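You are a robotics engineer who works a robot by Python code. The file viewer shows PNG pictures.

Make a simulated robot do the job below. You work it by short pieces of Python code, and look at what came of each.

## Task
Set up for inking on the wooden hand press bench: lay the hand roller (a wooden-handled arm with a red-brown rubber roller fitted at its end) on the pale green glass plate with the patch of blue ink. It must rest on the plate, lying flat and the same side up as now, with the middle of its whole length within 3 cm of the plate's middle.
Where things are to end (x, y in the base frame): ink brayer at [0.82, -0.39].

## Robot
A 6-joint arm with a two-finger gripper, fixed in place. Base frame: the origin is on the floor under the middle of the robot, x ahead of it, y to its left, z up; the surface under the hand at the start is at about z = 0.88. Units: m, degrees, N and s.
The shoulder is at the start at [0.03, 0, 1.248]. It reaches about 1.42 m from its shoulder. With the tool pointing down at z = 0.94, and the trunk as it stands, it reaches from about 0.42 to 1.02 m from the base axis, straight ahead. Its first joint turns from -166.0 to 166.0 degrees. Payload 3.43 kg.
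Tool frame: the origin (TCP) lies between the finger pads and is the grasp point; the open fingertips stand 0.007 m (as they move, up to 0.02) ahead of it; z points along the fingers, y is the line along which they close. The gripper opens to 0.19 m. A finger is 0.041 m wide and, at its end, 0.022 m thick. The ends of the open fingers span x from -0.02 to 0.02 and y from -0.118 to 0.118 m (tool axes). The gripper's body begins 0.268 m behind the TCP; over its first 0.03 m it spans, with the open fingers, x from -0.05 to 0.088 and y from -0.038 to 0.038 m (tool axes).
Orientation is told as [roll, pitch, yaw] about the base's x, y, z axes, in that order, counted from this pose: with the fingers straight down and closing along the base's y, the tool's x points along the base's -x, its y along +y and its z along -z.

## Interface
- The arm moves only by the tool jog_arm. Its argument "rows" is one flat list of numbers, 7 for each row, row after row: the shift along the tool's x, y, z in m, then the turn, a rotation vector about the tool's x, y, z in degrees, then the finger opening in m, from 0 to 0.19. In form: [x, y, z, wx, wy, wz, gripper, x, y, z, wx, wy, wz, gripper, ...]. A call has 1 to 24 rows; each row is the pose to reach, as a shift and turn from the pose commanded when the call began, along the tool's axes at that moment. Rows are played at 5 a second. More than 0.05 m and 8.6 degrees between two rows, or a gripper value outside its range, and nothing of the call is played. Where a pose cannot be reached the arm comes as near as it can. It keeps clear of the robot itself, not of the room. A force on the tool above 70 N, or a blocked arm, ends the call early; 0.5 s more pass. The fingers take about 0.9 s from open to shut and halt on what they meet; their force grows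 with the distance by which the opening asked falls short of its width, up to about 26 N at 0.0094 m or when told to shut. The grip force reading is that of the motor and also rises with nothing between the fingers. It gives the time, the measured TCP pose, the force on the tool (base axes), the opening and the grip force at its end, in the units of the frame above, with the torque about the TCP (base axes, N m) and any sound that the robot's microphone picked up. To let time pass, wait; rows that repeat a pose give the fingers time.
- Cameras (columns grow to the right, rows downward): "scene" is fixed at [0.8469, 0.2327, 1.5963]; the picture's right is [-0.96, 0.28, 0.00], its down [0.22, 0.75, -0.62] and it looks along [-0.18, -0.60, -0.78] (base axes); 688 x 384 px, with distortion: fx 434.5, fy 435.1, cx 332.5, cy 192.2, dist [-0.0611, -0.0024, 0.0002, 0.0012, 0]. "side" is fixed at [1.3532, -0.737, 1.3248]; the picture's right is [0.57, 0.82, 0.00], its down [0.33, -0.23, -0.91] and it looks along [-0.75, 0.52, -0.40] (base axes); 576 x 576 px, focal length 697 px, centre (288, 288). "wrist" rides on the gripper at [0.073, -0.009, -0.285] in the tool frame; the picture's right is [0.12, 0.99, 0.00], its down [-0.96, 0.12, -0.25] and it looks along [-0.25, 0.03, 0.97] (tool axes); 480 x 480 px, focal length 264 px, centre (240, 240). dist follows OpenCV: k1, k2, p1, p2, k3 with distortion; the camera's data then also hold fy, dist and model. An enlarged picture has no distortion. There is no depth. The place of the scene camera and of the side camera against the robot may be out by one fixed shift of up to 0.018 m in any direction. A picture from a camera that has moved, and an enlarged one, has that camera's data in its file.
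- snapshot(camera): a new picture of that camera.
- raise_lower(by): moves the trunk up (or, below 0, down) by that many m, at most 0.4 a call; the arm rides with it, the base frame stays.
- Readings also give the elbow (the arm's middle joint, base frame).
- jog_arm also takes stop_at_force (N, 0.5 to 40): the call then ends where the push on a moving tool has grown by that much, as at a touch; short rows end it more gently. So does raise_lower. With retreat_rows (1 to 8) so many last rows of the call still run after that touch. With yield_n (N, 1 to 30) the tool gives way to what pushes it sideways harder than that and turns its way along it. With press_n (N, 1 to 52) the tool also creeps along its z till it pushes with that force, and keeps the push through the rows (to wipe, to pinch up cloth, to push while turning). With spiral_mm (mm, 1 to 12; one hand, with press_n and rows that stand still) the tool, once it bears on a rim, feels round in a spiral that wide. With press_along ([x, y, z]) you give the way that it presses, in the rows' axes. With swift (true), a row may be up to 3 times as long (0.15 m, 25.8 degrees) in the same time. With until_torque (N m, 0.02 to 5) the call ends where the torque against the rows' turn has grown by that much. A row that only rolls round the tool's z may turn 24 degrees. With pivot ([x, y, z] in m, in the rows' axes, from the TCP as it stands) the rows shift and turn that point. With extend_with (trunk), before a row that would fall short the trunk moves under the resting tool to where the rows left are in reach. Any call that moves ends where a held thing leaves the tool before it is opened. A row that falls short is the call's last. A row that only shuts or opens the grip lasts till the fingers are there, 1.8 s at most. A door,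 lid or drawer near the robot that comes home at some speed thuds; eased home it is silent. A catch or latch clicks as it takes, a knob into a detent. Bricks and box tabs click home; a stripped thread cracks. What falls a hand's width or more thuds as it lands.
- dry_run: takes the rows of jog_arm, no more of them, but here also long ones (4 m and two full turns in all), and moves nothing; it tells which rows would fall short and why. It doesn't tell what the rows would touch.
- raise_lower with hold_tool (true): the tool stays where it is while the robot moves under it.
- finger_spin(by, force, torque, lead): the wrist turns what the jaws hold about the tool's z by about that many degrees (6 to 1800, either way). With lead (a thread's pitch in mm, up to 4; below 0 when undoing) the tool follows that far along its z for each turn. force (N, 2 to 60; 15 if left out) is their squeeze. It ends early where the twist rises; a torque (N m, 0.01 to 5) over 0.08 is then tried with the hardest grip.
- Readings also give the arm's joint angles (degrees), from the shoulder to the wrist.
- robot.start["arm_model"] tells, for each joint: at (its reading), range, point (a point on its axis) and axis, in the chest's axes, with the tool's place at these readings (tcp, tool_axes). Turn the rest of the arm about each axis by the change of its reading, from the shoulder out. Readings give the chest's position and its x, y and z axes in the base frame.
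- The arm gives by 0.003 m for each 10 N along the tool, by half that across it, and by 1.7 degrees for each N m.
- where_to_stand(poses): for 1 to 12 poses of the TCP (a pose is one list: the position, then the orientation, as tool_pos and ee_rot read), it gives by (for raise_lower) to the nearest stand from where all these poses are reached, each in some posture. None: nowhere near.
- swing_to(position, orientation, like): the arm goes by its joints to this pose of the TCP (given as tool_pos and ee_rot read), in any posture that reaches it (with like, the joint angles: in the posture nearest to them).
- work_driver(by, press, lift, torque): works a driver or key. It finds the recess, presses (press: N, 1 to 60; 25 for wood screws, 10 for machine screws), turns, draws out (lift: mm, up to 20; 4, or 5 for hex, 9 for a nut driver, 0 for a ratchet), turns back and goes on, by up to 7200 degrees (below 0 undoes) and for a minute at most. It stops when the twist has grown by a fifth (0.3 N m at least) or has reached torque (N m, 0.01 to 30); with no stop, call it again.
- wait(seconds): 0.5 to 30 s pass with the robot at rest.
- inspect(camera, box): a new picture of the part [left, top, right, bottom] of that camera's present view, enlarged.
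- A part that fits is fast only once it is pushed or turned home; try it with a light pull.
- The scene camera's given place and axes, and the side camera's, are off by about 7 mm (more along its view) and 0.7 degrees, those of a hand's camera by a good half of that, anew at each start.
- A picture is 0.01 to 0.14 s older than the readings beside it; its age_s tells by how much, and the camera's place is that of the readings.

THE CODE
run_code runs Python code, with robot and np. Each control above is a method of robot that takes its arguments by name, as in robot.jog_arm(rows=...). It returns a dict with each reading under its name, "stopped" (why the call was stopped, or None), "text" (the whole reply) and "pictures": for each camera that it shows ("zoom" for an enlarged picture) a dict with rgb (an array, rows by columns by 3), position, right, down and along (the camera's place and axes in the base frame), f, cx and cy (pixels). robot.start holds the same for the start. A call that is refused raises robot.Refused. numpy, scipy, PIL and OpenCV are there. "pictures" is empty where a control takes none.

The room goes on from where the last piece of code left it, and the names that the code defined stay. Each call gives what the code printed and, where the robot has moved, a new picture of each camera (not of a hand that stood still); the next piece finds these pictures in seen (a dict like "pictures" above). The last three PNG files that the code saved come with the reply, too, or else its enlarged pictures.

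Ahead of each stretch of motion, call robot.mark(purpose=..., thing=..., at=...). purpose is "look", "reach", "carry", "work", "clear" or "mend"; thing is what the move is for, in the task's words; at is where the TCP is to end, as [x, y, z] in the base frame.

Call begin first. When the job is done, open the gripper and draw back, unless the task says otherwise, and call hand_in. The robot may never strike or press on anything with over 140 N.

Request:
begin()

```text
The code runs in /workdir/runs/start0.
time: 0.0
tool_pos: [0.3706, -0.4577, 1.0951]
ee_rot: [0.0, 0.0, 0.0]
wrist_force: [-0.1, -0.6, 0.1]
torque: [-0.01, 0.02, 0.01]
grip_width: 0.1898
finger_force: 0.0
joint angles: [53.4, 18.8, 0.0, 114.5, 0.0, 46.8, -53.4]
elbow: [0.1671, -0.1818, 1.7726]
trunk travel left (down, up): [-0.225, 0.215]
chest position: [-0.0003, 0.0005, 1.2468]
chest axes: [[1.0, -0.0002, -0.0004], [0.0002, 1.0, 0.0001], [0.0004, -0.0001, 1.0]]
at 0 s; pictures: scene, wrist, side
```

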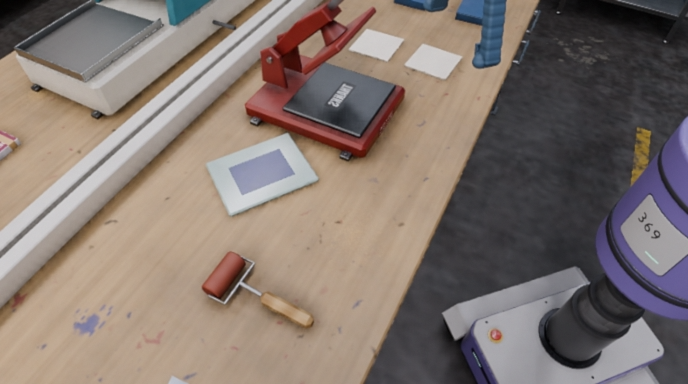

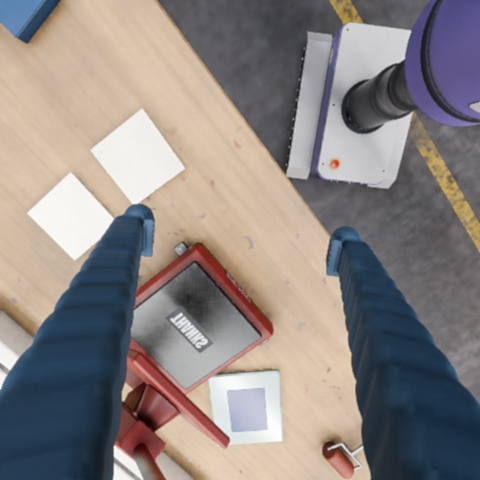

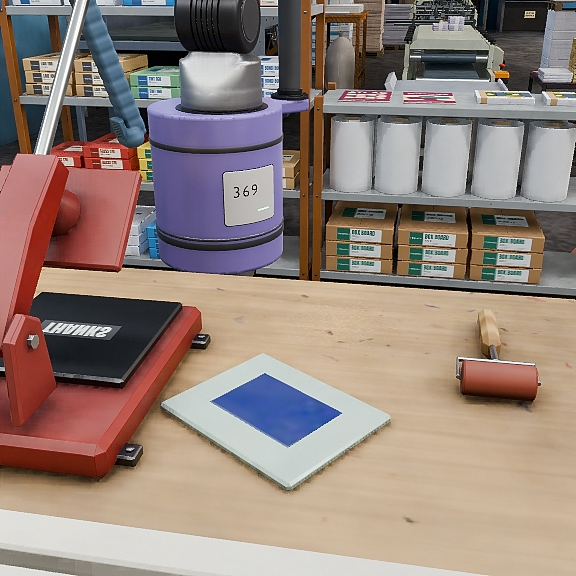

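```python
import json
from PIL import Image
s=robot.start
print(s.keys())
for k,v in s.items():
    if k not in('pictures',): print(k, v)
for c,p in s['pictures'].items():
    print(c,{k:v for k,v in p.items() if k!='rgb'})
z1=robot.inspect(camera='scene',box=[185,230,335,345])
z2=robot.inspect(camera='scene',box=[190,120,340,230])
z3=robot.inspect(camera='side',box=[430,290,570,430])
for n,z in (('z1',z1),('z2',z2),('z3',z3)):
    p=z['pictures']['zoom']; print(p['rgb'].shape,{k:v for k,v in p.items() if k!='rgb'})
    Image.fromarray(p['rgb']).save(n+'.png')
```

```text
dict_keys(['stopped', 'text', 'time', 'tool_pos', 'ee_rot', 'wrist_force', 'torque', 'grip_width', 'finger_force', 'joint angles', 'elbow', 'trunk travel left (down, up)', 'chest position', 'chest axes', 'pictures', 'arm_model'])
stopped None
text time: 0.0
tool_pos: [0.3706, -0.4577, 1.0951]
ee_rot: [0.0, 0.0, 0.0]
wrist_force: [-0.1, -0.6, 0.1]
torque: [-0.01, 0.02, 0.01]
grip_width: 0.1898
finger_force: 0.0
joint angles: [53.4, 18.8, 0.0, 114.5, 0.0, 46.8, -53.4]
elbow: [0.1671, -0.1818, 1.7726]
trunk travel left (down, up): [-0.225, 0.215]
chest position: [-0.0003, 0.0005, 1.2468]
chest axes: [[1.0, -0.0002, -0.0004], [0.0002, 1.0, 0.0001], [0.0004, -0.0001, 1.0]]
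time 0.0
tool_pos [0.3706, -0.4577, 1.0951]
ee_rot [0.0, 0.0, 0.0]
wrist_force [-0.1, -0.6, 0.1]
torque [-0.01, 0.02, 0.01]
grip_width 0.1898
finger_force 0.0
joint angles [53.4, 18.8, 0.0, 114.5, 0.0, 46.8, -53.4]
elbow [0.1671, -0.1818, 1.7726]
trunk travel left (down, up) [-0.225, 0.215]
chest position [-0.0003, 0.0005, 1.2468]
chest axes [[1.0, -0.0002, -0.0004], [0.0002, 1.0, 0.0001], [0.0004, -0.0001, 1.0]]
arm_model {'at': [53.42, 18.75, 0.0, 114.47, 0.0, 46.78, -53.42], 'range': [[-164.0, 164.0], [-84.0, 118.0], [0.0, 0.0], [2.0, 147.0], [-164.0, 164.0], [-115.0, 115.0], [-172.0, 172.0]], 'point': [[0.0295, 0.0001, -0.1765], [0.0294, 0.0001, 0.0015], [0.0621, -0.0441, 0.1635], [0.1638, -0.1813, 0.5269], [0.242, -0.2865, 0.4655], [0.369, -0.4577, 0.2653], [0.3691, -0.4577, 0.1953]], 'axis': [[0.0004, -0.0001, -1.0], [0.803, 0.5959, 0.0003], [0.0, 0.0, 0.0], [0.803, 0.5959, 0.0003], [0.4346, -0.5852, -0.6846], [0.803, 0.596, 0.0003], [0.0005, -0.0001, -1.0]], 'slides': [False, False, False, False, False, False, False], 'tcp': [0.3692, -0.4577, -0.1497], 'tool_axes': [[-1.0, 0.0001, -0.0005], [0.0001, 1.0, -0.0001], [0.0005, -0.0001, -1.0]]}
scene {'position': array([0.8469, 0.2327, 1.5963]), 'right': array([-0.9586,  0.2846,  0.    ]), 'down': array([ 0.2228,  0.7505, -0.6222]), 'along': array([-0.1771, -0.5965, -0.7828]), 'f': 434.5, 'cx': 332.5, 'cy': 192.2, 'fy': 435.1, 'dist': array([-0.0611, -0.0024,  0.0002,  0.0012,  0.    ]), 'model': 'radial', 'age_s': 0.049}
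wrist {'position': array([ 0.2959, -0.4674,  1.3799]), 'right': array([-1.185e-01,  9.929e-01, -6.000e-04]), 'down': array([0.962 , 0.115 , 0.2476]), 'along': array([ 0.2459,  0.0287, -0.9689]), 'f': 264.3, 'cx': 240.0, 'cy': 240.0, 'age_s': 0.039}
side {'position': array([ 1.3532, -0.737 ,  1.3248]), 'right': array([0.5705, 0.8213, 0.    ]), 'down': array([ 0.3323, -0.2308, -0.9145]), 'along': array([-0.7511,  0.5217, -0.4046]), 'f': 697.0, 'cx': 288.0, 'cy': 288.0, 'age_s': 0.106}
(382, 688, 3) {'position': array([0.8469, 0.2327, 1.5963]), 'right': array([-0.9586,  0.2846,  0.    ]), 'down': array([ 0.2228,  0.7505, -0.6222]), 'along': array([-0.1771, -0.5965, -0.7828]), 'f': 1416.2, 'cx': 584.4, 'cy': -123.3, 'age_s': 0.049}
(382, 688, 3) {'position': array([0.8469, 0.2327, 1.5963]), 'right': array([-0.9586,  0.2846,  0.    ]), 'down': array([ 0.2228,  0.7505, -0.6222]), 'along': array([-0.1771, -0.5965, -0.7828]), 'f': 1498.4, 'cx': 579.2, 'cy': 250.9, 'age_s': 0.049}
(576, 576, 3) {'position': array([ 1.3532, -0.737 ,  1.3248]), 'right': array([0.5705, 0.8213, 0.    ]), 'down': array([ 0.3323, -0.2308, -0.9145]), 'along': array([-0.7511,  0.5217, -0.4046]), 'f': 2867.6, 'cx': -584.2, 'cy': -8.2, 'age_s': 0.106}
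at 0 s; pictures: z1.png, z2.png, z3.png
```

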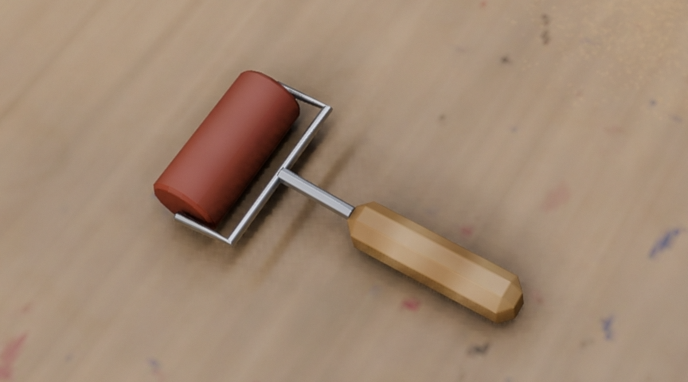

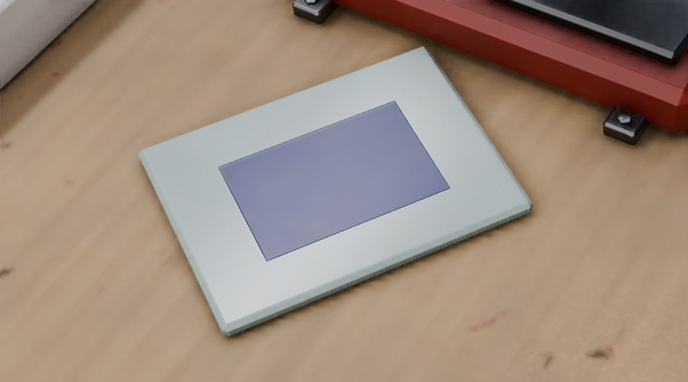

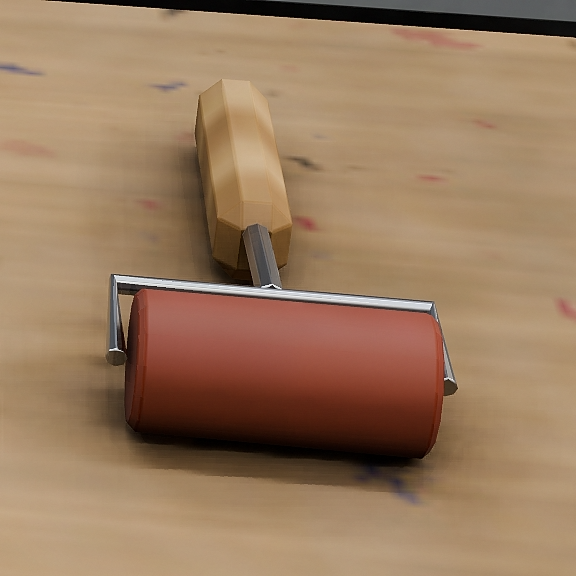

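```python
z4=robot.inspect(camera='side',box=[150,320,410,520])
z5=robot.inspect(camera='wrist',box=[190,350,390,480])
z6=robot.inspect(camera='scene',box=[220,0,520,200])
for n,z in (('z4',z4),('z5',z5),('z6',z6)):
    p=z['pictures']['zoom']; print(p['rgb'].shape,{k:v for k,v in p.items() if k!='rgb'})
    Image.fromarray(p['rgb']).save(n+'.png')
def P(z): return z['pictures']['zoom']
def ray(p,u,v):
    x=(u-p['cx'])/p['f']; y=(v-p['cy'])/p.get('fy',p['f'])
    if 'dist' in p:
        import cv2
        K=np.array([[p['f'],0,p['cx']],[0,p['fy'],p['cy']],[0,0,1]])
        x,y=cv2.undistortPoints(np.array([[[u,v]]],float),K,np.array(p['dist'])).ravel()
    d=x*np.array(p['right'])+y*np.array(p['down'])+np.array(p['along'])
    return np.array(p['position']),d/np.linalg.norm(d)
def onz(p,u,v,z):
    o,d=ray(p,u,v); return o+d*(z-o[2])/d[2]
def tri(*obs):
    A=np.zeros((3,3));b=np.zeros(3);rs=[ray(*o) for o in obs]
    for o,d in rs:
        M=np.eye(3)-np.outer(d,d);A+=M;b+=M@o
    X=np.linalg.solve(A,b)
    return X,[round(float(np.linalg.norm(np.cross(X-o,d))),4) for o,d in rs]
def proj(p,X):
    d=np.array(X)-p['position'];z=d@p['along']
    return p['cx']+p['f']*(d@p['right'])/z,p['cy']+p['f']*(d@p['down'])/z
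np.set_printoptions(precision=4,suppress=True)
for a,b in (((330,108),(113,277)),((231,242),(434,305)),((283,174),(271,290)),((354,213),(256,230)),((177,215),(450,387))):
    print(tri((P(z1),*a),(P(z3),*b)))
for a in ((140,153),(424,46),(533,205),(227,332)): print(onz(P(z2),*a,0.888))
```

```text
(576, 576, 3) {'position': array([ 1.3532, -0.737 ,  1.3248]), 'right': array([0.5705, 0.8213, 0.    ]), 'down': array([ 0.3323, -0.2308, -0.9145]), 'along': array([-0.7511,  0.5217, -0.4046]), 'f': 1544.1, 'cx': 305.7, 'cy': -4.4, 'age_s': 0.106}
(480, 480, 3) {'position': array([ 0.2959, -0.4674,  1.3799]), 'right': array([-1.185e-01,  9.929e-01, -6.000e-04]), 'down': array([0.962 , 0.115 , 0.2476]), 'along': array([ 0.2459,  0.0287, -0.9689]), 'f': 634.4, 'cx': 120.0, 'cy': -96.0, 'age_s': 0.039}
(382, 688, 3) {'position': array([0.8469, 0.2327, 1.5963]), 'right': array([-0.9586,  0.2846,  0.    ]), 'down': array([ 0.2228,  0.7505, -0.6222]), 'along': array([-0.1771, -0.5965, -0.7828]), 'f': 812.1, 'cx': 271.8, 'cy': 367.5, 'age_s': 0.049}
(array([ 0.8745, -0.1663,  0.9195]), [0.0043, 0.0043])
(array([ 0.9367, -0.1048,  0.9193]), [0.0047, 0.0047])
(array([ 0.9051, -0.135 ,  0.9192]), [0.0043, 0.0043])
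(array([ 0.874 , -0.1045,  0.9153]), [0.0047, 0.0047])
(array([ 0.9621, -0.1302,  0.9142]), [0.0047, 0.0047])
[ 0.9321 -0.463   0.888 ]
[ 0.737 -0.507  0.888]
[ 0.7037 -0.35    0.888 ]
[ 0.8992 -0.3076  0.888 ]
at 0 s; pictures: z4.png, z5.png, z6.png
```

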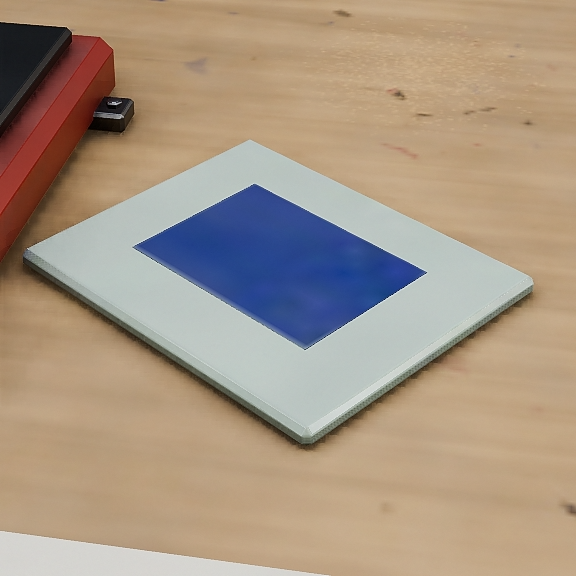

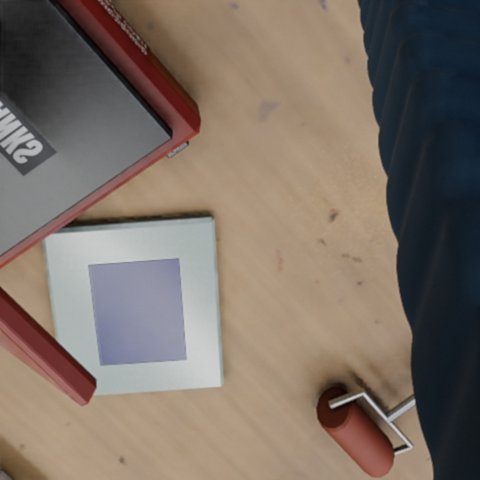

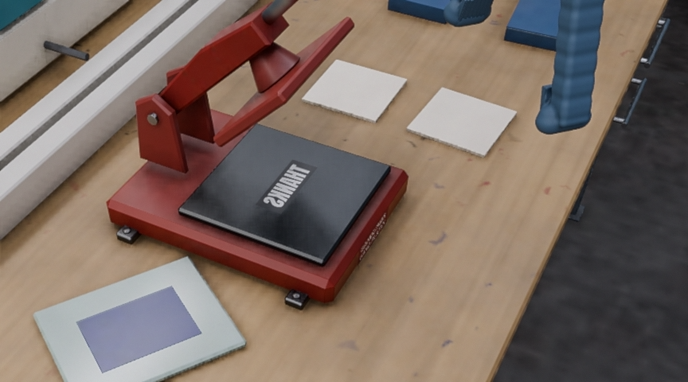

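```python
S,D,W=P(z2),P(z4),P(z5)
ink=[((219,167),(305,349),(100,365)),((395,100),(133,246),(89,265)),((450,188),(255,184),(179,258)),((267,261),(427,272),(186,360))]
for a,b,c in ink:
    print('all',tri((S,*a),(D,*b),(W,*c)),'sd',tri((S,*a),(D,*b)),'sw',tri((S,*a),(W,*c)),'dw',tri((D,*b),(W,*c)))
for zz in (0.88,0.888,0.895):
    print(zz,[np.mean([onz(p,*k[i],zz) for k in ink],0) for i,p in enumerate((S,D,W))])
print('plate')
for a,b,c in [((142,153),(307,432),None),((424,47),(27,250),(45,232)),((530,203),(250,140),(213,218)),((227,327),(530,280),(222,386))]:
    obs=[(S,*a),(D,*b)]+([(W,*c)] if c else [])
    print(tri(*obs))
print('frame corners')
print(tri((P(z1),330,108),(P(z3),113,277),(W,363,394)))
print(tri((P(z1),231,242),(P(z3),434,305),(W,411,446)))
print(tri((P(z1),283,174),(P(z3),271,290),(W,388,418)))
print('platen')
s0=robot.start['pictures']
print(tri((s0['side'],140,172),(s0['wrist'],228,441)))
print(tri((s0['side'],140,172),(P(z6),350,18)))
print(tri((s0['side'],118,270),(P(z6),217,143)))
```

```text
all (array([ 0.8834, -0.4174,  0.8995]), [0.0063, 0.0053, 0.0063]) sd (array([ 0.8872, -0.4173,  0.9051]), [0.0035, 0.0035]) sw (array([ 0.8819, -0.4209,  0.8982]), [0.0054, 0.0054]) dw (array([ 0.8815, -0.414 ,  0.8953]), [0.004, 0.004])
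all (array([ 0.7668, -0.4408,  0.9009]), [0.0069, 0.0055, 0.0062]) sd (array([ 0.7716, -0.4404,  0.9064]), [0.004, 0.004]) sw (array([ 0.765 , -0.4443,  0.9003]), [0.0056, 0.0056]) dw (array([ 0.7644, -0.4373,  0.8966]), [0.0037, 0.0037])
all (array([ 0.7505, -0.359 ,  0.9001]), [0.0067, 0.0064, 0.0066]) sd (array([ 0.7554, -0.3586,  0.906 ]), [0.0042, 0.0042]) sw (array([ 0.7482, -0.363 ,  0.8991]), [0.0054, 0.0054]) dw (array([ 0.7486, -0.355 ,  0.8957]), [0.0046, 0.0046])
all (array([ 0.8673, -0.3354,  0.8997]), [0.0061, 0.0061, 0.0064]) sd (array([ 0.8711, -0.3353,  0.9054]), [0.0039, 0.0039]) sw (array([ 0.8652, -0.3391,  0.8983]), [0.0051, 0.0051]) dw (array([ 0.8662, -0.3315,  0.8956]), [0.0046, 0.0046])
0.88 [array([ 0.8173, -0.4149,  0.88  ]), array([ 0.7942, -0.3661,  0.88  ]), array([ 0.829 , -0.3859,  0.88  ])]
0.888 [array([ 0.8176, -0.4076,  0.888 ]), array([ 0.8042, -0.3728,  0.888 ]), array([ 0.8205, -0.3872,  0.888 ])]
0.895 [array([ 0.8179, -0.4013,  0.895 ]), array([ 0.813 , -0.3786,  0.895 ]), array([ 0.813 , -0.3884,  0.895 ])]
plate
(array([ 0.9313, -0.4462,  0.9021]), [0.0028, 0.0028])
(array([ 0.7374, -0.4844,  0.8992]), [0.0073, 0.0054, 0.0063])
(array([ 0.7061, -0.3342,  0.8985]), [0.0073, 0.007, 0.0072])
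(array([ 0.8975, -0.2959,  0.8973]), [0.0064, 0.0059, 0.0062])
frame corners
(array([ 0.8712, -0.1659,  0.9139]), [0.0056, 0.0068, 0.0064])
(array([ 0.9334, -0.1039,  0.9128]), [0.0061, 0.0079, 0.0076])
(array([ 0.9014, -0.1342,  0.9126]), [0.0062, 0.0075, 0.0077])
platen
(array([ 0.6225, -0.4388,  1.124 ]), [0.0058, 0.0058])
(array([ 0.5825, -0.4395,  1.1595]), [0.0461, 0.0461])
(array([ 0.6937, -0.4993,  1.049 ]), [0.0039, 0.0039])
at 0 s; pictures: none, as the robot has not moved
```

```python
z7=robot.inspect(camera='wrist',box=[90,330,240,480])
z8=robot.inspect(camera='side',box=[0,0,280,280])
z9=robot.inspect(camera='scene',box=[250,0,400,90])
for n,z in (('z7',z7),('z8',z8),('z9',z9)):
    p=z['pictures']['zoom']; print(p['rgb'].shape,{k:v for k,v in p.items() if k in('f','cx','cy')})
    Image.fromarray(p['rgb']).save(n+'.png')
B=P(z1);B2=P(z3)
print('handle end',tri((B,518,300),(B2,232,92)))
for zz in (0.905,0.91,0.915):
    print(zz,'hend',onz(B,518,302,zz),'hfront',onz(B,354,213,zz),'roller ends',onz(B,183,207,zz),onz(B,272,95,zz))
```

```text
(480, 480, 3) {'f': 845.9, 'cx': 480.0, 'cy': -288.0}
(576, 576, 3) {'f': 1433.8, 'cx': 592.5, 'cy': 592.5}
(382, 688, 3) {'f': 1795.2, 'cx': 376.1, 'cy': 805.5}
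handle end (array([ 0.8052, -0.0354,  0.9148]), [0.0052, 0.0052])
0.905 hend [ 0.8004 -0.0414  0.905 ] hfront [ 0.8705 -0.1124  0.905 ] roller ends [ 0.9561 -0.1414  0.905 ] [ 0.9009 -0.195   0.905 ]
0.91 hend [ 0.8007 -0.0394  0.91  ] hfront [ 0.8703 -0.1099  0.91  ] roller ends [ 0.9553 -0.1387  0.91  ] [ 0.9006 -0.1919  0.91  ]
0.915 hend [ 0.8011 -0.0374  0.915 ] hfront [ 0.8702 -0.1074  0.915 ] roller ends [ 0.9545 -0.136   0.915 ] [ 0.9002 -0.1888  0.915 ]
at 0 s; pictures: z7.png, z8.png, z9.png
```

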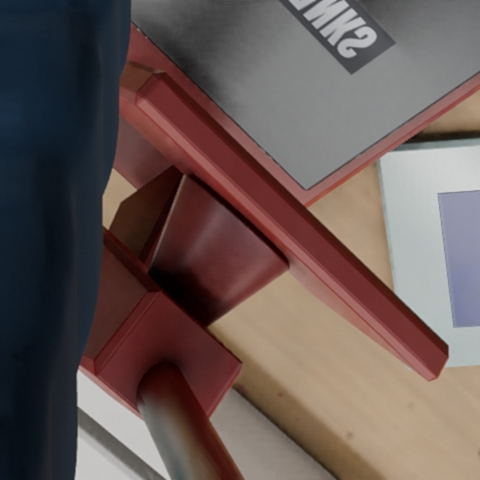

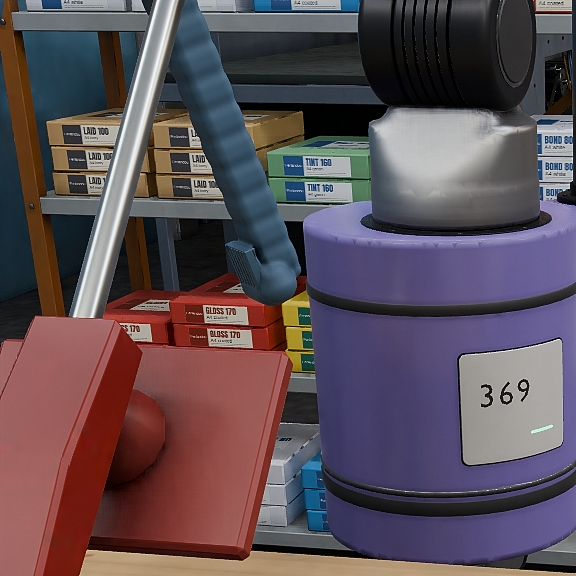

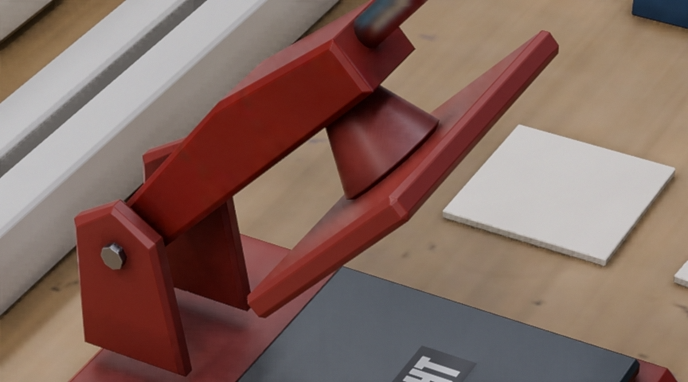

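```python
X0,e=tri((P(z7),163,385),(P(z9),370,32));print(X0,e,proj(P(z8),X0))
def plane(p,a,b):
    _,d1=ray(p,*a);_,d2=ray(p,*b);n=np.cross(d1,d2);return n/np.linalg.norm(n)
n1=plane(P(z7),(163,385),(208,478));n2=plane(P(z8),(88,315),(168,0));n3=plane(P(z9),(370,32),(402,0))
u=np.linalg.svd(np.array([n1,n2,n3]))[2][-1];u*=np.sign(u[2]);print(u)
for L in (0.1,0.2,0.3):print(X0+L*u,proj(P(z8),X0+L*u))
print('platen',tri((P(z7),440,365),(P(z9),400,208),(P(z8),287,358)),tri((P(z7),150,88),(P(z9),550,42)))
from scipy.spatial.transform import Rotation as Rot
R0=np.diag([-1.,1,-1])
def Rof(rpy): return Rot.from_euler('xyz',rpy,degrees=True).as_matrix()@R0
def rows_from(p0,rpy0,way):
    Ra=Rof(rpy0);out=[]
    for p,rpy,g in way:
        out+=list(Ra.T@(np.array(p)-p0))+list(Rot.from_matrix(Ra.T@Rof(rpy)).as_rotvec(degrees=True))+[g]
    return [float(x) for x in out]
p0=np.array(robot.start['tool_pos'])
r=robot.dry_run(rows=rows_from(p0,[0,0,0],[([0.84,-0.08,1.0],[0,0,-45],0.08),([0.855,-0.09,0.9],[0,0,-45],0.08),([0.855,-0.09,0.96],[0,0,-45],0.08),([0.79,-0.39,0.96],[0,0,12],0.08),([0.79,-0.39,0.91],[0,0,12],0.08)]))
print(r['text'])
```

```text
[ 0.6148 -0.5464  1.1538] [0.0067, 0.0067] (np.float64(67.64421052393675), np.float64(328.80889099465577))
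[-0.4525  0.4747  0.755 ]
[ 0.5695 -0.4989  1.2293] (np.float64(112.47109224333951), np.float64(157.3815581491582))
[ 0.5243 -0.4515  1.3048] (np.float64(154.0548171120925), np.float64(-1.6432673707884078))
[ 0.479  -0.404   1.3803] (np.float64(192.73505407697502), np.float64(-149.56455036852037))
platen (array([ 0.6314, -0.4433,  1.1263]), [0.007, 0.0071, 0.0052]) (array([ 0.5153, -0.5634,  1.1258]), [0.0062, 0.0062])
every row is in reach
at 0 s; pictures: scene, wrist, side
```

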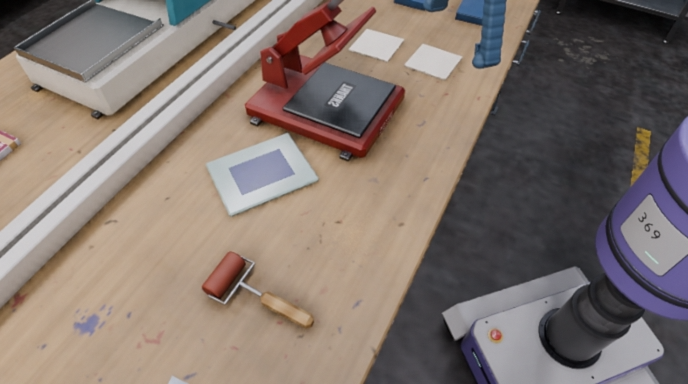

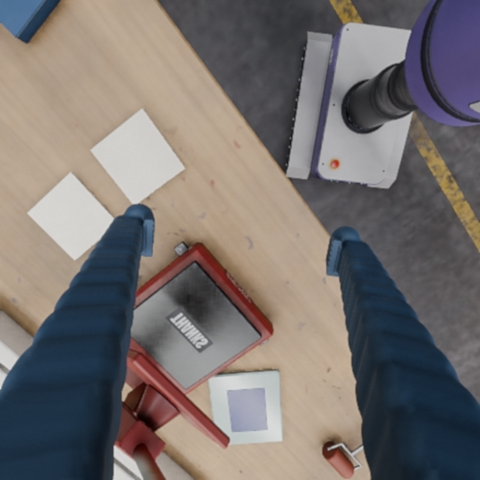

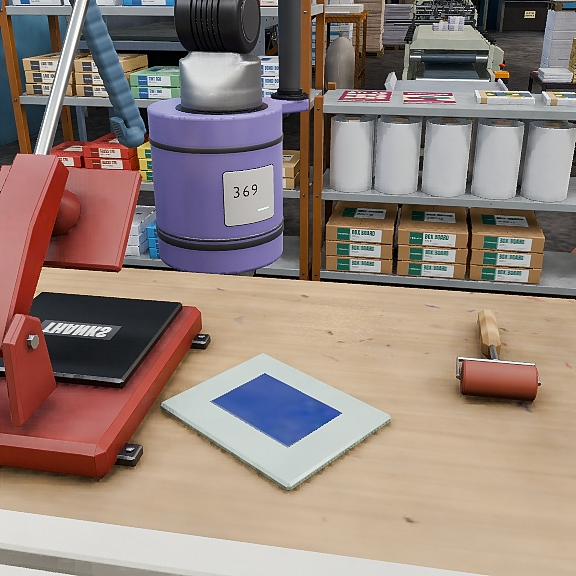

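```python
from scipy.interpolate import CubicSpline
def smooth(pts,n,ease=0.25):
    pts=np.array(pts,float);d=np.r_[0,np.cumsum(np.linalg.norm(np.diff(pts,axis=0),axis=1))]
    cs=CubicSpline(d,pts,bc_type='natural');t=np.linspace(0,d[-1],1000);q=cs(t)
    s=np.r_[0,np.cumsum(np.linalg.norm(np.diff(q,axis=0),axis=1))]
    tt=np.linspace(0,1,1001);v=np.minimum(1,np.minimum(tt,1-tt)/ease+0.05);c=np.r_[0,np.cumsum((v[1:]+v[:-1])/2)];c/=c[-1]
    fr=np.interp(np.arange(1,n+1)/n,tt,c)
    return np.array([np.interp(fr*s[-1],s,q[:,i]) for i in range(3)]).T,fr
pts=[p0,(0.335,-0.36,1.095),(0.35,-0.245,1.095),(0.46,-0.155,1.085),(0.66,-0.105,1.05),(0.852,-0.088,0.995)]
q,fr=smooth(pts,24,0.2)
print('step',np.linalg.norm(np.diff(np.vstack([p0,q]),axis=0),axis=1).max())
for Lm in (0.3,0.36,0.42):
    lev=np.array([X0+L*u for L in np.linspace(0,Lm,40)])
    print(Lm,np.round([np.linalg.norm(lev[:,:2]-x[:2],axis=1).min() for x in q[:14]],3))
ss=lambda x:(lambda y:y*y*(3-2*y))(np.clip(x,0,1))
way=[(x,[0,0,-45*ss((f-0.2)/0.8)],0.19-0.12*ss(f/0.7)) for x,f in zip(q,fr)]
rows1=rows_from(p0,[0,0,0],way)
print(robot.dry_run(rows=rows1)['text'])
```

```text
step 0.0395555954845766
0.3 [0.121 0.122 0.127 0.137 0.154 0.173 0.192 0.208 0.221 0.232 0.244 0.257
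 0.273 0.291]
0.36 [0.114 0.11  0.108 0.11  0.12  0.135 0.152 0.169 0.183 0.198 0.213 0.231
 0.251 0.272]
0.42 [0.114 0.109 0.101 0.093 0.091 0.099 0.113 0.13  0.147 0.165 0.185 0.208
 0.232 0.259]
every row is in reach
at 0 s; pictures: scene, wrist, side
```

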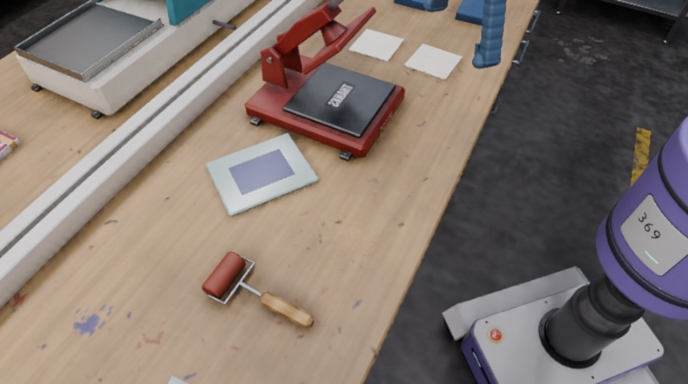

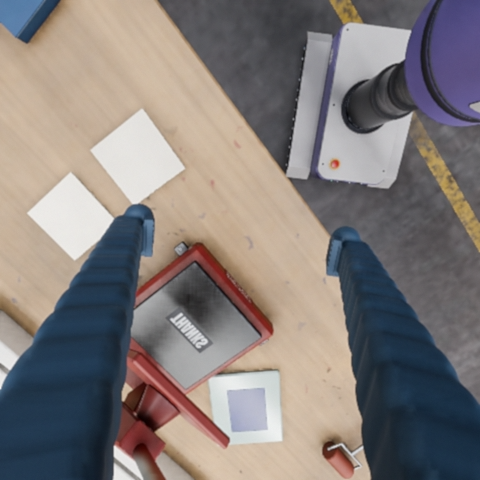

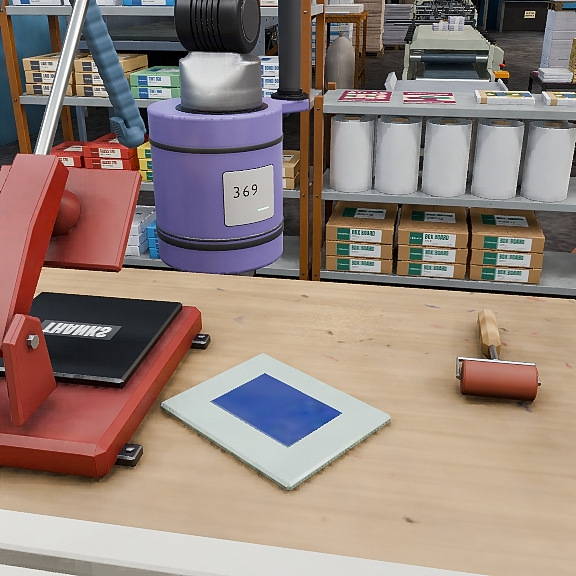

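```python
pts=[p0,(0.318,-0.375,1.095),(0.325,-0.26,1.095),(0.44,-0.16,1.085),(0.66,-0.105,1.05),(0.852,-0.088,0.995)]
q,fr=smooth(pts,24,0.2)
print('step',np.linalg.norm(np.diff(np.vstack([p0,q]),axis=0),axis=1).max())
lev=np.array([X0+L*u for L in np.linspace(0,0.42,40)])
print(np.round([np.linalg.norm(lev[:,:2]-x[:2],axis=1).min() for x in q[:14]],3))
way=[(x,[0,0,-45*ss((f-0.2)/0.8)],0.19-0.12*ss(f/0.7)) for x,f in zip(q,fr)]
rows1=rows_from(p0,[0,0,0],way)
t=robot.dry_run(rows=rows1)['text'];print(t)
if 'every row is in reach' in t:
    robot.mark(purpose='reach',thing='hand roller (ink brayer)',at=[0.852,-0.088,0.9])
    r=robot.jog_arm(rows=rows1);print(r['text'])
    cmd_p,cmd_r=q[-1].copy(),[0,0,-45]
```

```text
step 0.04085081421973267
[0.115 0.114 0.111 0.109 0.112 0.118 0.127 0.138 0.15  0.165 0.182 0.203
 0.227 0.253]
every row is in reach
time: 6.0
tool_pos: [0.8517, -0.089, 0.9958]
ee_rot: [0.2, 0.1, -44.9]
wrist_force: [0.3, 0.3, 0.9]
torque: [-0.03, -0.01, 0.02]
grip_width: 0.0701
finger_force: 0.1
joint angles: [6.2, 45.9, 0.0, 77.4, 0.1, 56.6, 38.6]
elbow: [0.466, -0.0454, 1.6141]
joints allow a turn about the tool's z of: [130.0, -210.0]
trunk travel left (down, up): [-0.225, 0.215]
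chest position: [-0.0, -0.0001, 1.2468]
chest axes: [[1.0, -0.0001, -0.001], [0.0001, 1.0, 0.0], [0.001, 0.0, 1.0]]
at 6 s; pictures: scene, wrist, side
```

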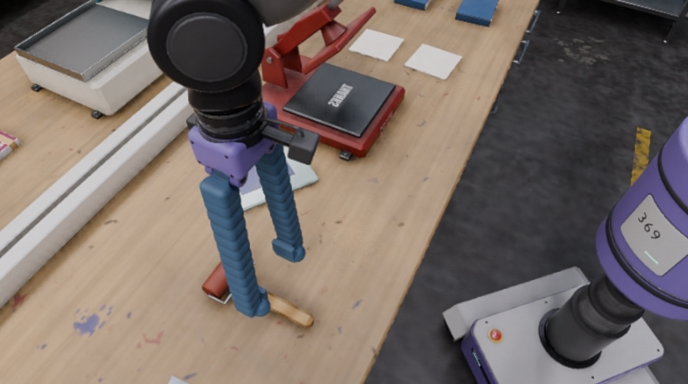

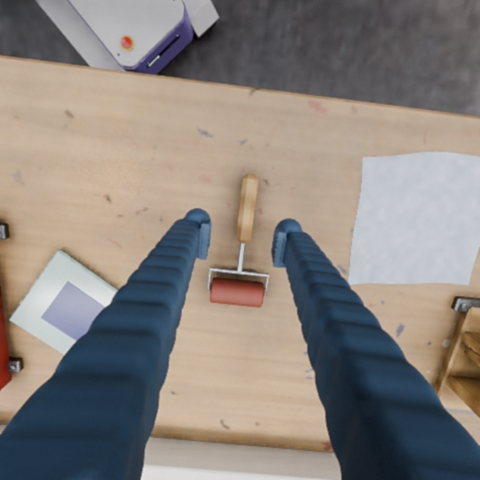

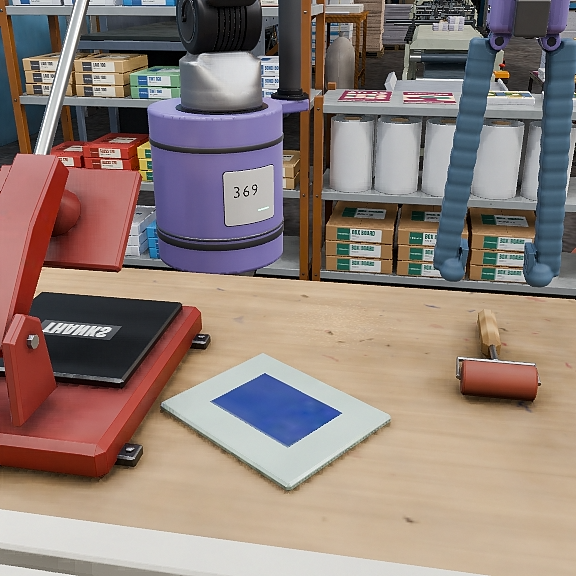

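```python
w1=robot.inspect(camera='wrist',box=[170,165,320,315])
w2=robot.inspect(camera='wrist',box=[0,235,140,375])
w3=robot.inspect(camera='side',box=[410,220,576,410])
for n,z in (('w1',w1),('w2',w2),('w3',w3)):
    p=P(z); print(p['rgb'].shape,{k:v for k,v in p.items() if k!='rgb'})
    Image.fromarray(p['rgb']).resize((960,960),Image.BICUBIC).save(n+'.png')
```

```text
(480, 480, 3) {'position': array([ 0.7928, -0.0455,  1.2809]), 'right': array([0.6153, 0.7883, 0.0024]), 'down': array([ 0.7635, -0.5967,  0.247 ]), 'along': array([ 0.1961, -0.1502, -0.969 ]), 'f': 845.9, 'cx': 224.0, 'cy': 240.0, 'age_s': 0.037}
(480, 480, 3) {'position': array([ 0.7928, -0.0455,  1.2809]), 'right': array([0.6153, 0.7883, 0.0024]), 'down': array([ 0.7635, -0.5967,  0.247 ]), 'along': array([ 0.1961, -0.1502, -0.969 ]), 'f': 906.3, 'cx': 822.9, 'cy': 17.1, 'age_s': 0.037}
(576, 576, 3) {'position': array([ 1.3532, -0.737 ,  1.3248]), 'right': array([0.5705, 0.8213, 0.    ]), 'down': array([ 0.3323, -0.2308, -0.9145]), 'along': array([-0.7511,  0.5217, -0.4046]), 'f': 2113.0, 'cx': -297.1, 'cy': 206.1, 'age_s': 0.07}
at 6 s; pictures: w1.png, w2.png, w3.png
```

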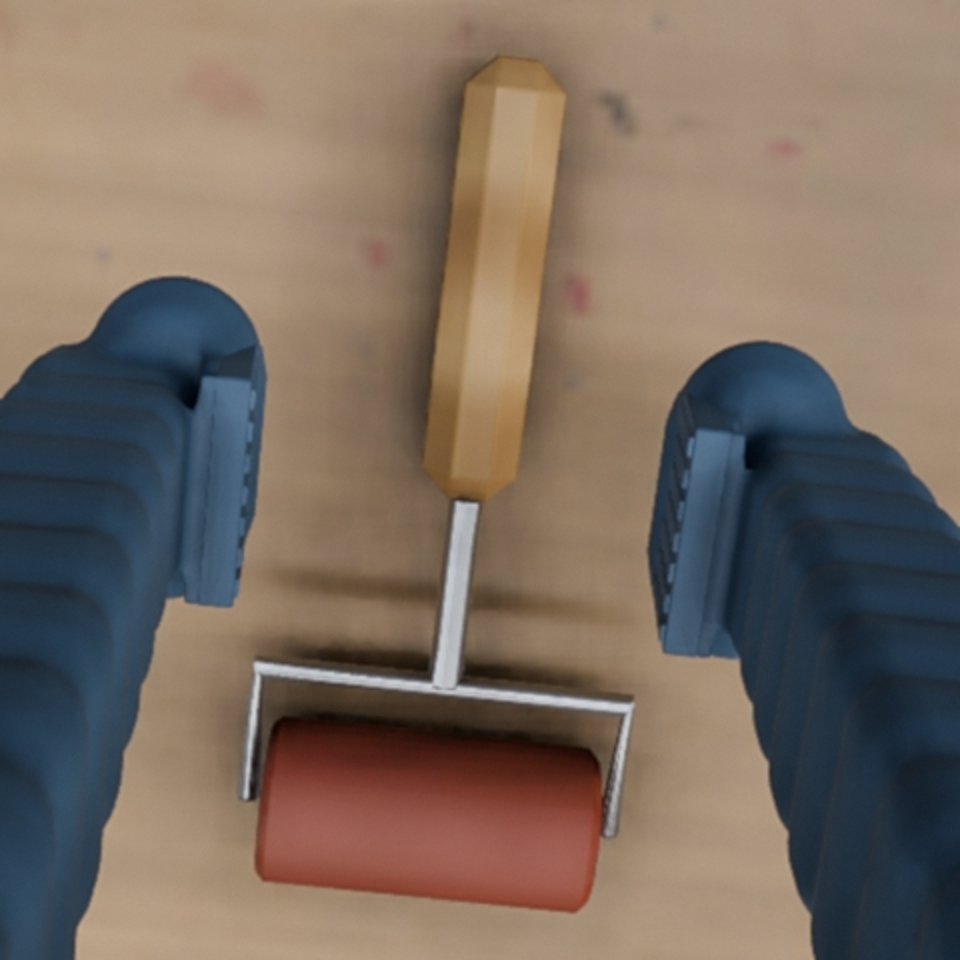

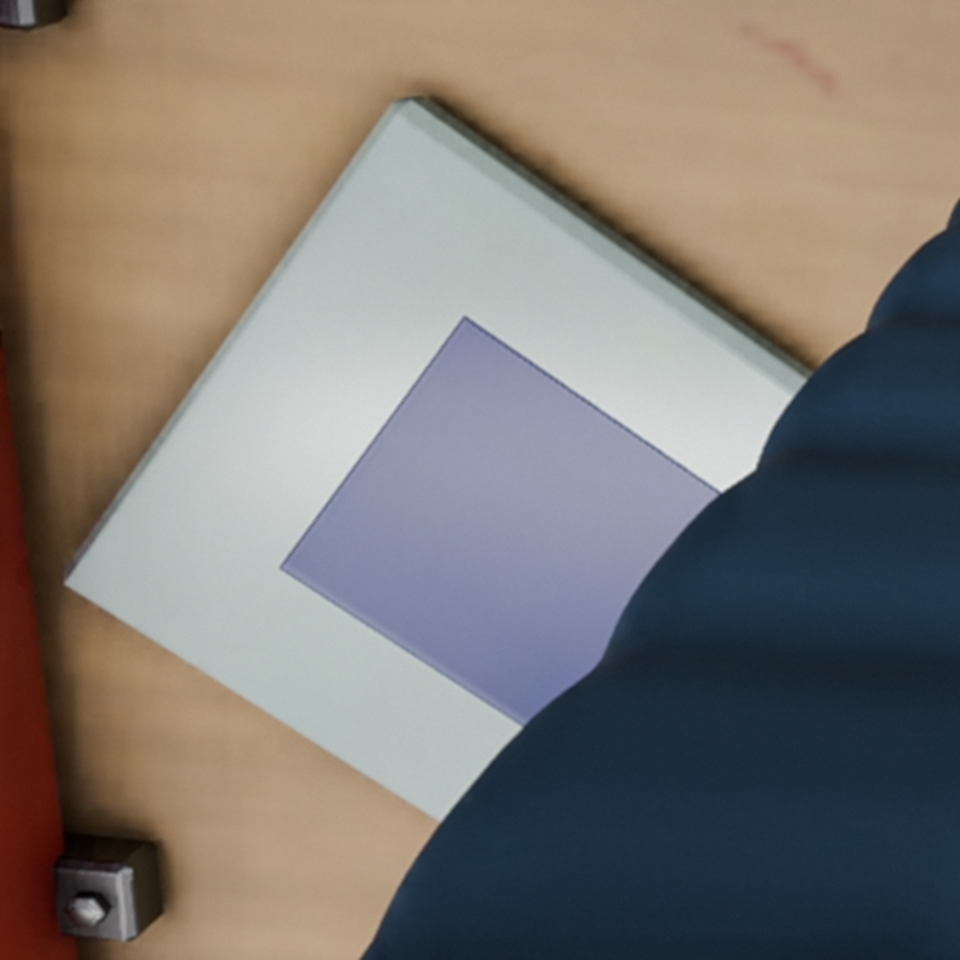

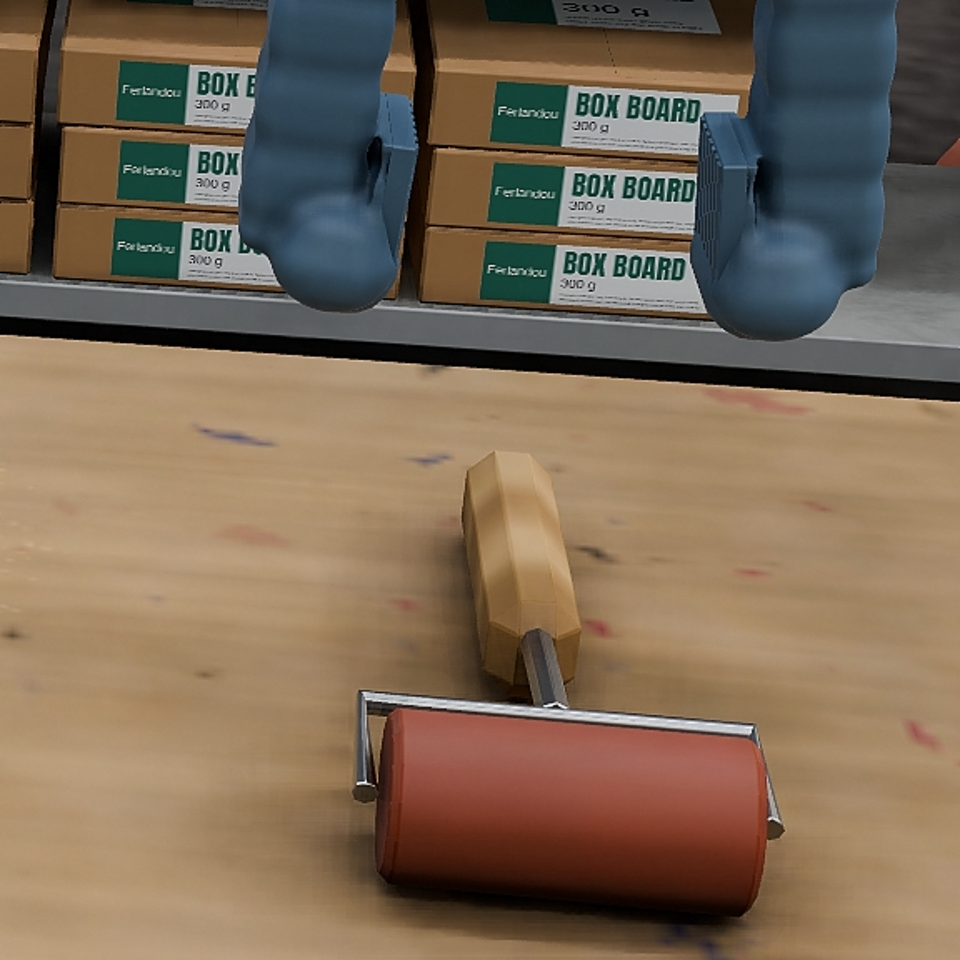

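```python
W1,W2,D3=P(w1),P(w2),P(w3)
h=lambda a,b:(a/2,b/2)
print('ink C',tri((W2,*h(464,317)),(W,179,258)),'ink B',tri((W2,*h(281,568)),(W,89,265)))
print('frame L',tri((W1,*h(259,667)),(W,363,394)),'R',tri((W1,*h(628,705)),(W,411,446)),'mid',tri((W1,*h(444,685)),(W,388,418)))
print('with scene: L',tri((W1,*h(259,667)),(B,330,108)),'R',tri((W1,*h(628,705)),(B,231,242)))
print('with side: L',tri((W1,*h(259,667)),(B2,113,277)),'R',tri((W1,*h(628,705)),(B2,434,305)))
for zz in (0.895,0.9,0.905,0.91):
    e=onz(W1,*h(519,58),zz);f=onz(W1,*h(466,502),zz);m=onz(W1,*h(444,685),zz);ra=onz(W1,*h(258,800),zz);rb=onz(W1,*h(600,830),zz);tip=onz(W1,*h(420,896),zz);back=onz(W1,*h(437,731),zz)
    print(zz,'end',e,'front',f,'bar',m,'rollermid',(ra+rb)/2,'tip',tip,'ang',np.degrees(np.arctan2(*(m-e)[1::-1])),'len',np.linalg.norm(tip-e),'rw',np.linalg.norm(ra-rb),'rd',np.linalg.norm(tip-back),'hw',np.linalg.norm(onz(W1,*h(425,460),zz)-onz(W1,*h(518,470),zz)))
# TCP in wrist and side picture
tp=np.array(r['tool_pos'])
print(np.array(proj(W1,tp))*2,np.array(proj(D3,tp))*960/576)
```

```text
ink C (array([ 0.7547, -0.3599,  0.8898]), [0.0034, 0.0034]) ink B (array([ 0.7725, -0.4421,  0.8899]), [0.0032, 0.0032])
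frame L (array([ 0.8752, -0.1647,  0.9049]), [0.0029, 0.0029]) R (array([ 0.937 , -0.1021,  0.9032]), [0.003, 0.003]) mid (array([ 0.9055, -0.133 ,  0.9028]), [0.0038, 0.0038])
with scene: L (array([ 0.8697, -0.1556,  0.9414]), [0.0007, 0.0007]) R (array([ 0.9302, -0.101 ,  0.9299]), [0.0014, 0.0014])
with side: L (array([ 0.8754, -0.1625,  0.9168]), [0.001, 0.001]) R (array([ 0.9366, -0.1008,  0.916 ]), [0.0026, 0.0026])
0.895 end [ 0.8046 -0.0336  0.895 ] front [ 0.8777 -0.1053  0.895 ] bar [ 0.9108 -0.1377  0.895 ] rollermid [ 0.9356 -0.1617  0.895 ] tip [ 0.9516 -0.1772  0.895 ] ang -44.417633865241726 len 0.20545379512764003 rw 0.08515321549766981 rd 0.04464875690798698 hw 0.021987443909567233
0.9 end [ 0.8044 -0.0338  0.9   ] front [ 0.8766 -0.1045  0.9   ] bar [ 0.9093 -0.1365  0.9   ] rollermid [ 0.9338 -0.1602  0.9   ] tip [ 0.9495 -0.1755  0.9   ] ang -44.417633865241704 len 0.2027917868984662 rw 0.08404990874076812 rd 0.044070255263675126 hw 0.021702558655491498
0.905 end [ 0.8043 -0.0339  0.905 ] front [ 0.8755 -0.1037  0.905 ] bar [ 0.9077 -0.1353  0.905 ] rollermid [ 0.9319 -0.1587  0.905 ] tip [ 0.9474 -0.1738  0.905 ] ang -44.417633865241676 len 0.20012977866929232 rw 0.08294660198386644 rd 0.04349175361936331 hw 0.021417673401415767
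0.91 end [ 0.8041 -0.0341  0.91  ] front [ 0.8744 -0.1029  0.91  ] bar [ 0.9062 -0.1341  0.91  ] rollermid [ 0.9301 -0.1572  0.91  ] tip [ 0.9454 -0.1721  0.91  ] ang -44.4176338652417 len 0.19746777044011846 rw 0.08184329522696482 rd 0.04291325197505158 hw 0.021132788147339966
[455.2758 482.9135] [527.0291 279.7984]
at 6 s; pictures: none, as the robot has not moved
```

```python
f1=robot.inspect(camera='side',box=[505,225,576,296])
f2=robot.inspect(camera='side',box=[420,222,491,293])
f3=robot.inspect(camera='scene',box=[215,225,335,335])
for n,z in (('f1',f1),('f2',f2),('f3',f3)):
    p=P(z); print(p['rgb'].shape,{k:v for k,v in p.items() if k in('f','cx','cy')})
    im=Image.fromarray(p['rgb']);im.resize((im.width*3//2,im.height*3//2),Image.BICUBIC).save(n+'.png')
print(np.array(proj(D,[0.7547,-0.3599,0.8898])),(255,184),np.array(proj(D,[0.7725,-0.4421,0.8899])),(133,246))
print(np.array(proj(B2,[0.8752,-0.1647,0.9049])),(113,277))
```

```text
(576, 576, 3) {'f': 5654.4, 'cx': -1760.5, 'cy': 511.1}
(576, 576, 3) {'f': 5654.4, 'cx': -1070.9, 'cy': 535.4}
(382, 688, 3) {'f': 1489.0, 'cx': 543.6, 'cy': -112.4}
[246.1118 205.7157] (255, 184) [126.1106 271.1417] (133, 246)
[ 99.6378 314.3361] (113, 277)
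at 6 s; pictures: f1.png, f2.png, f3.png
```

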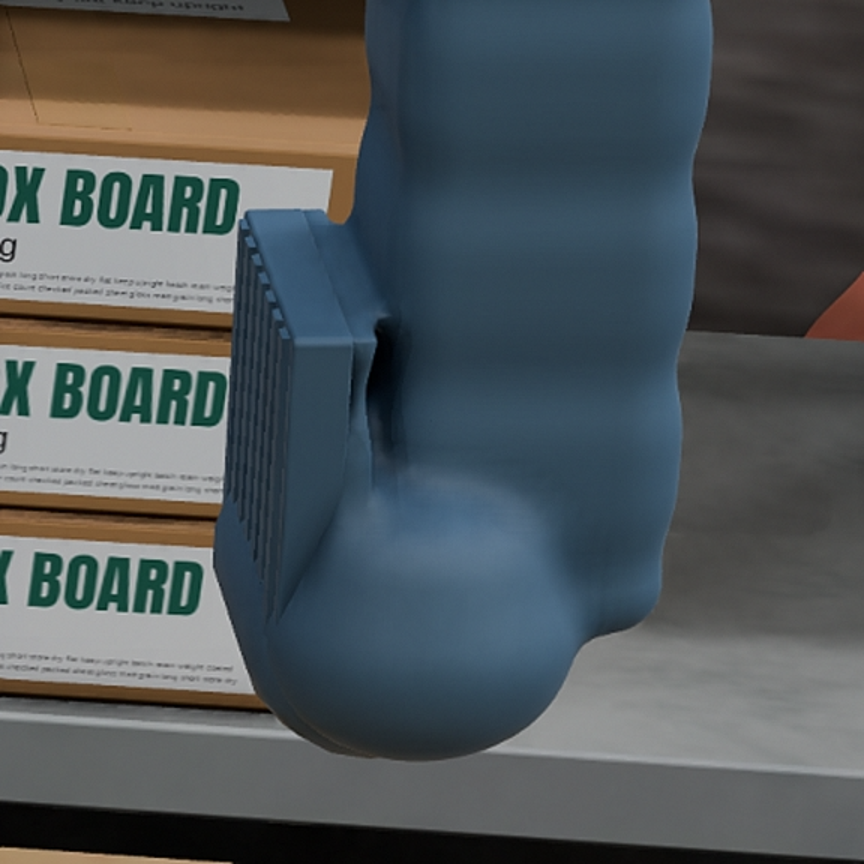

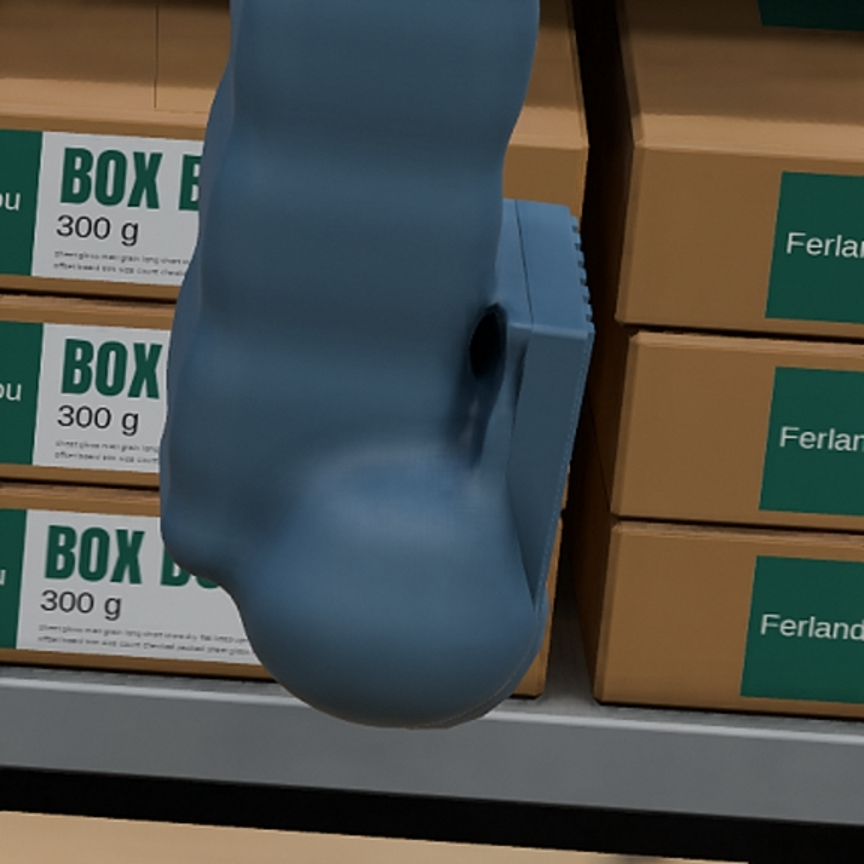

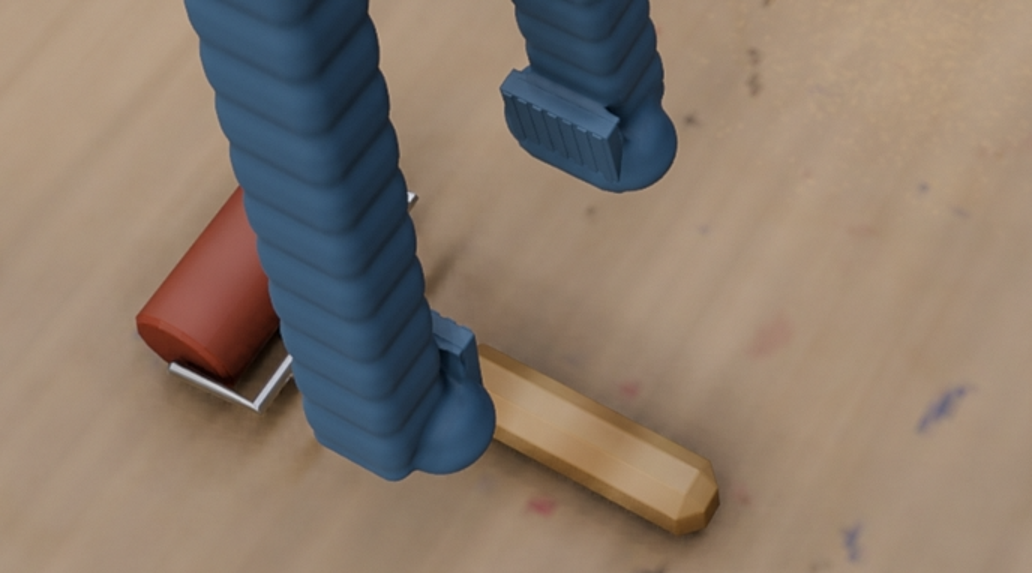

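```python
def go(pts,n,yaw1,g0,g1,ease=0.35,yw=(0,1),gw=(0,1),**kw):
    global cmd_p,cmd_r
    q,fr=smooth([cmd_p]+list(pts),n,ease)
    way=[(x,[0,0,cmd_r[2]+(yaw1-cmd_r[2])*ss((f-yw[0])/(yw[1]-yw[0]))],g0+(g1-g0)*ss((f-gw[0])/(gw[1]-gw[0]))) for x,f in zip(q,fr)]
    r=robot.jog_arm(rows=rows_from(cmd_p,cmd_r,way),**kw);print(r['text'])
    cmd_p,cmd_r=q[-1].copy(),[0,0,yaw1]
    return r
robot.mark(purpose='reach',thing='hand roller (ink brayer)',at=[0.858,-0.0863,0.903])
r=go([(0.858,-0.0863,0.903)],7,-44.4,0.07,0.05)
a=robot.inspect(camera='side',box=[430,290,570,430]);b=robot.inspect(camera='wrist',box=[170,165,330,325])
```

```text
time: 8.2
tool_pos: [0.8585, -0.086, 0.9051]
ee_rot: [-0.1, -0.2, -44.4]
wrist_force: [-0.5, -0.4, -0.1]
torque: [0.0, 0.02, -0.03]
grip_width: 0.0501
finger_force: 0.1
joint angles: [5.8, 51.5, 0.0, 79.2, -0.2, 49.2, 38.7]
elbow: [0.5009, -0.0493, 1.5711]
joints allow a turn about the tool's z of: [130.0, -210.0]
trunk travel left (down, up): [-0.225, 0.215]
chest position: [0.0002, -0.0002, 1.2468]
chest axes: [[1.0, -0.0001, -0.0012], [0.0001, 1.0, 0.0], [0.0012, 0.0, 1.0]]
at 8 s; pictures: scene, wrist, side, 025_zoom.png, 026_zoom.png
```

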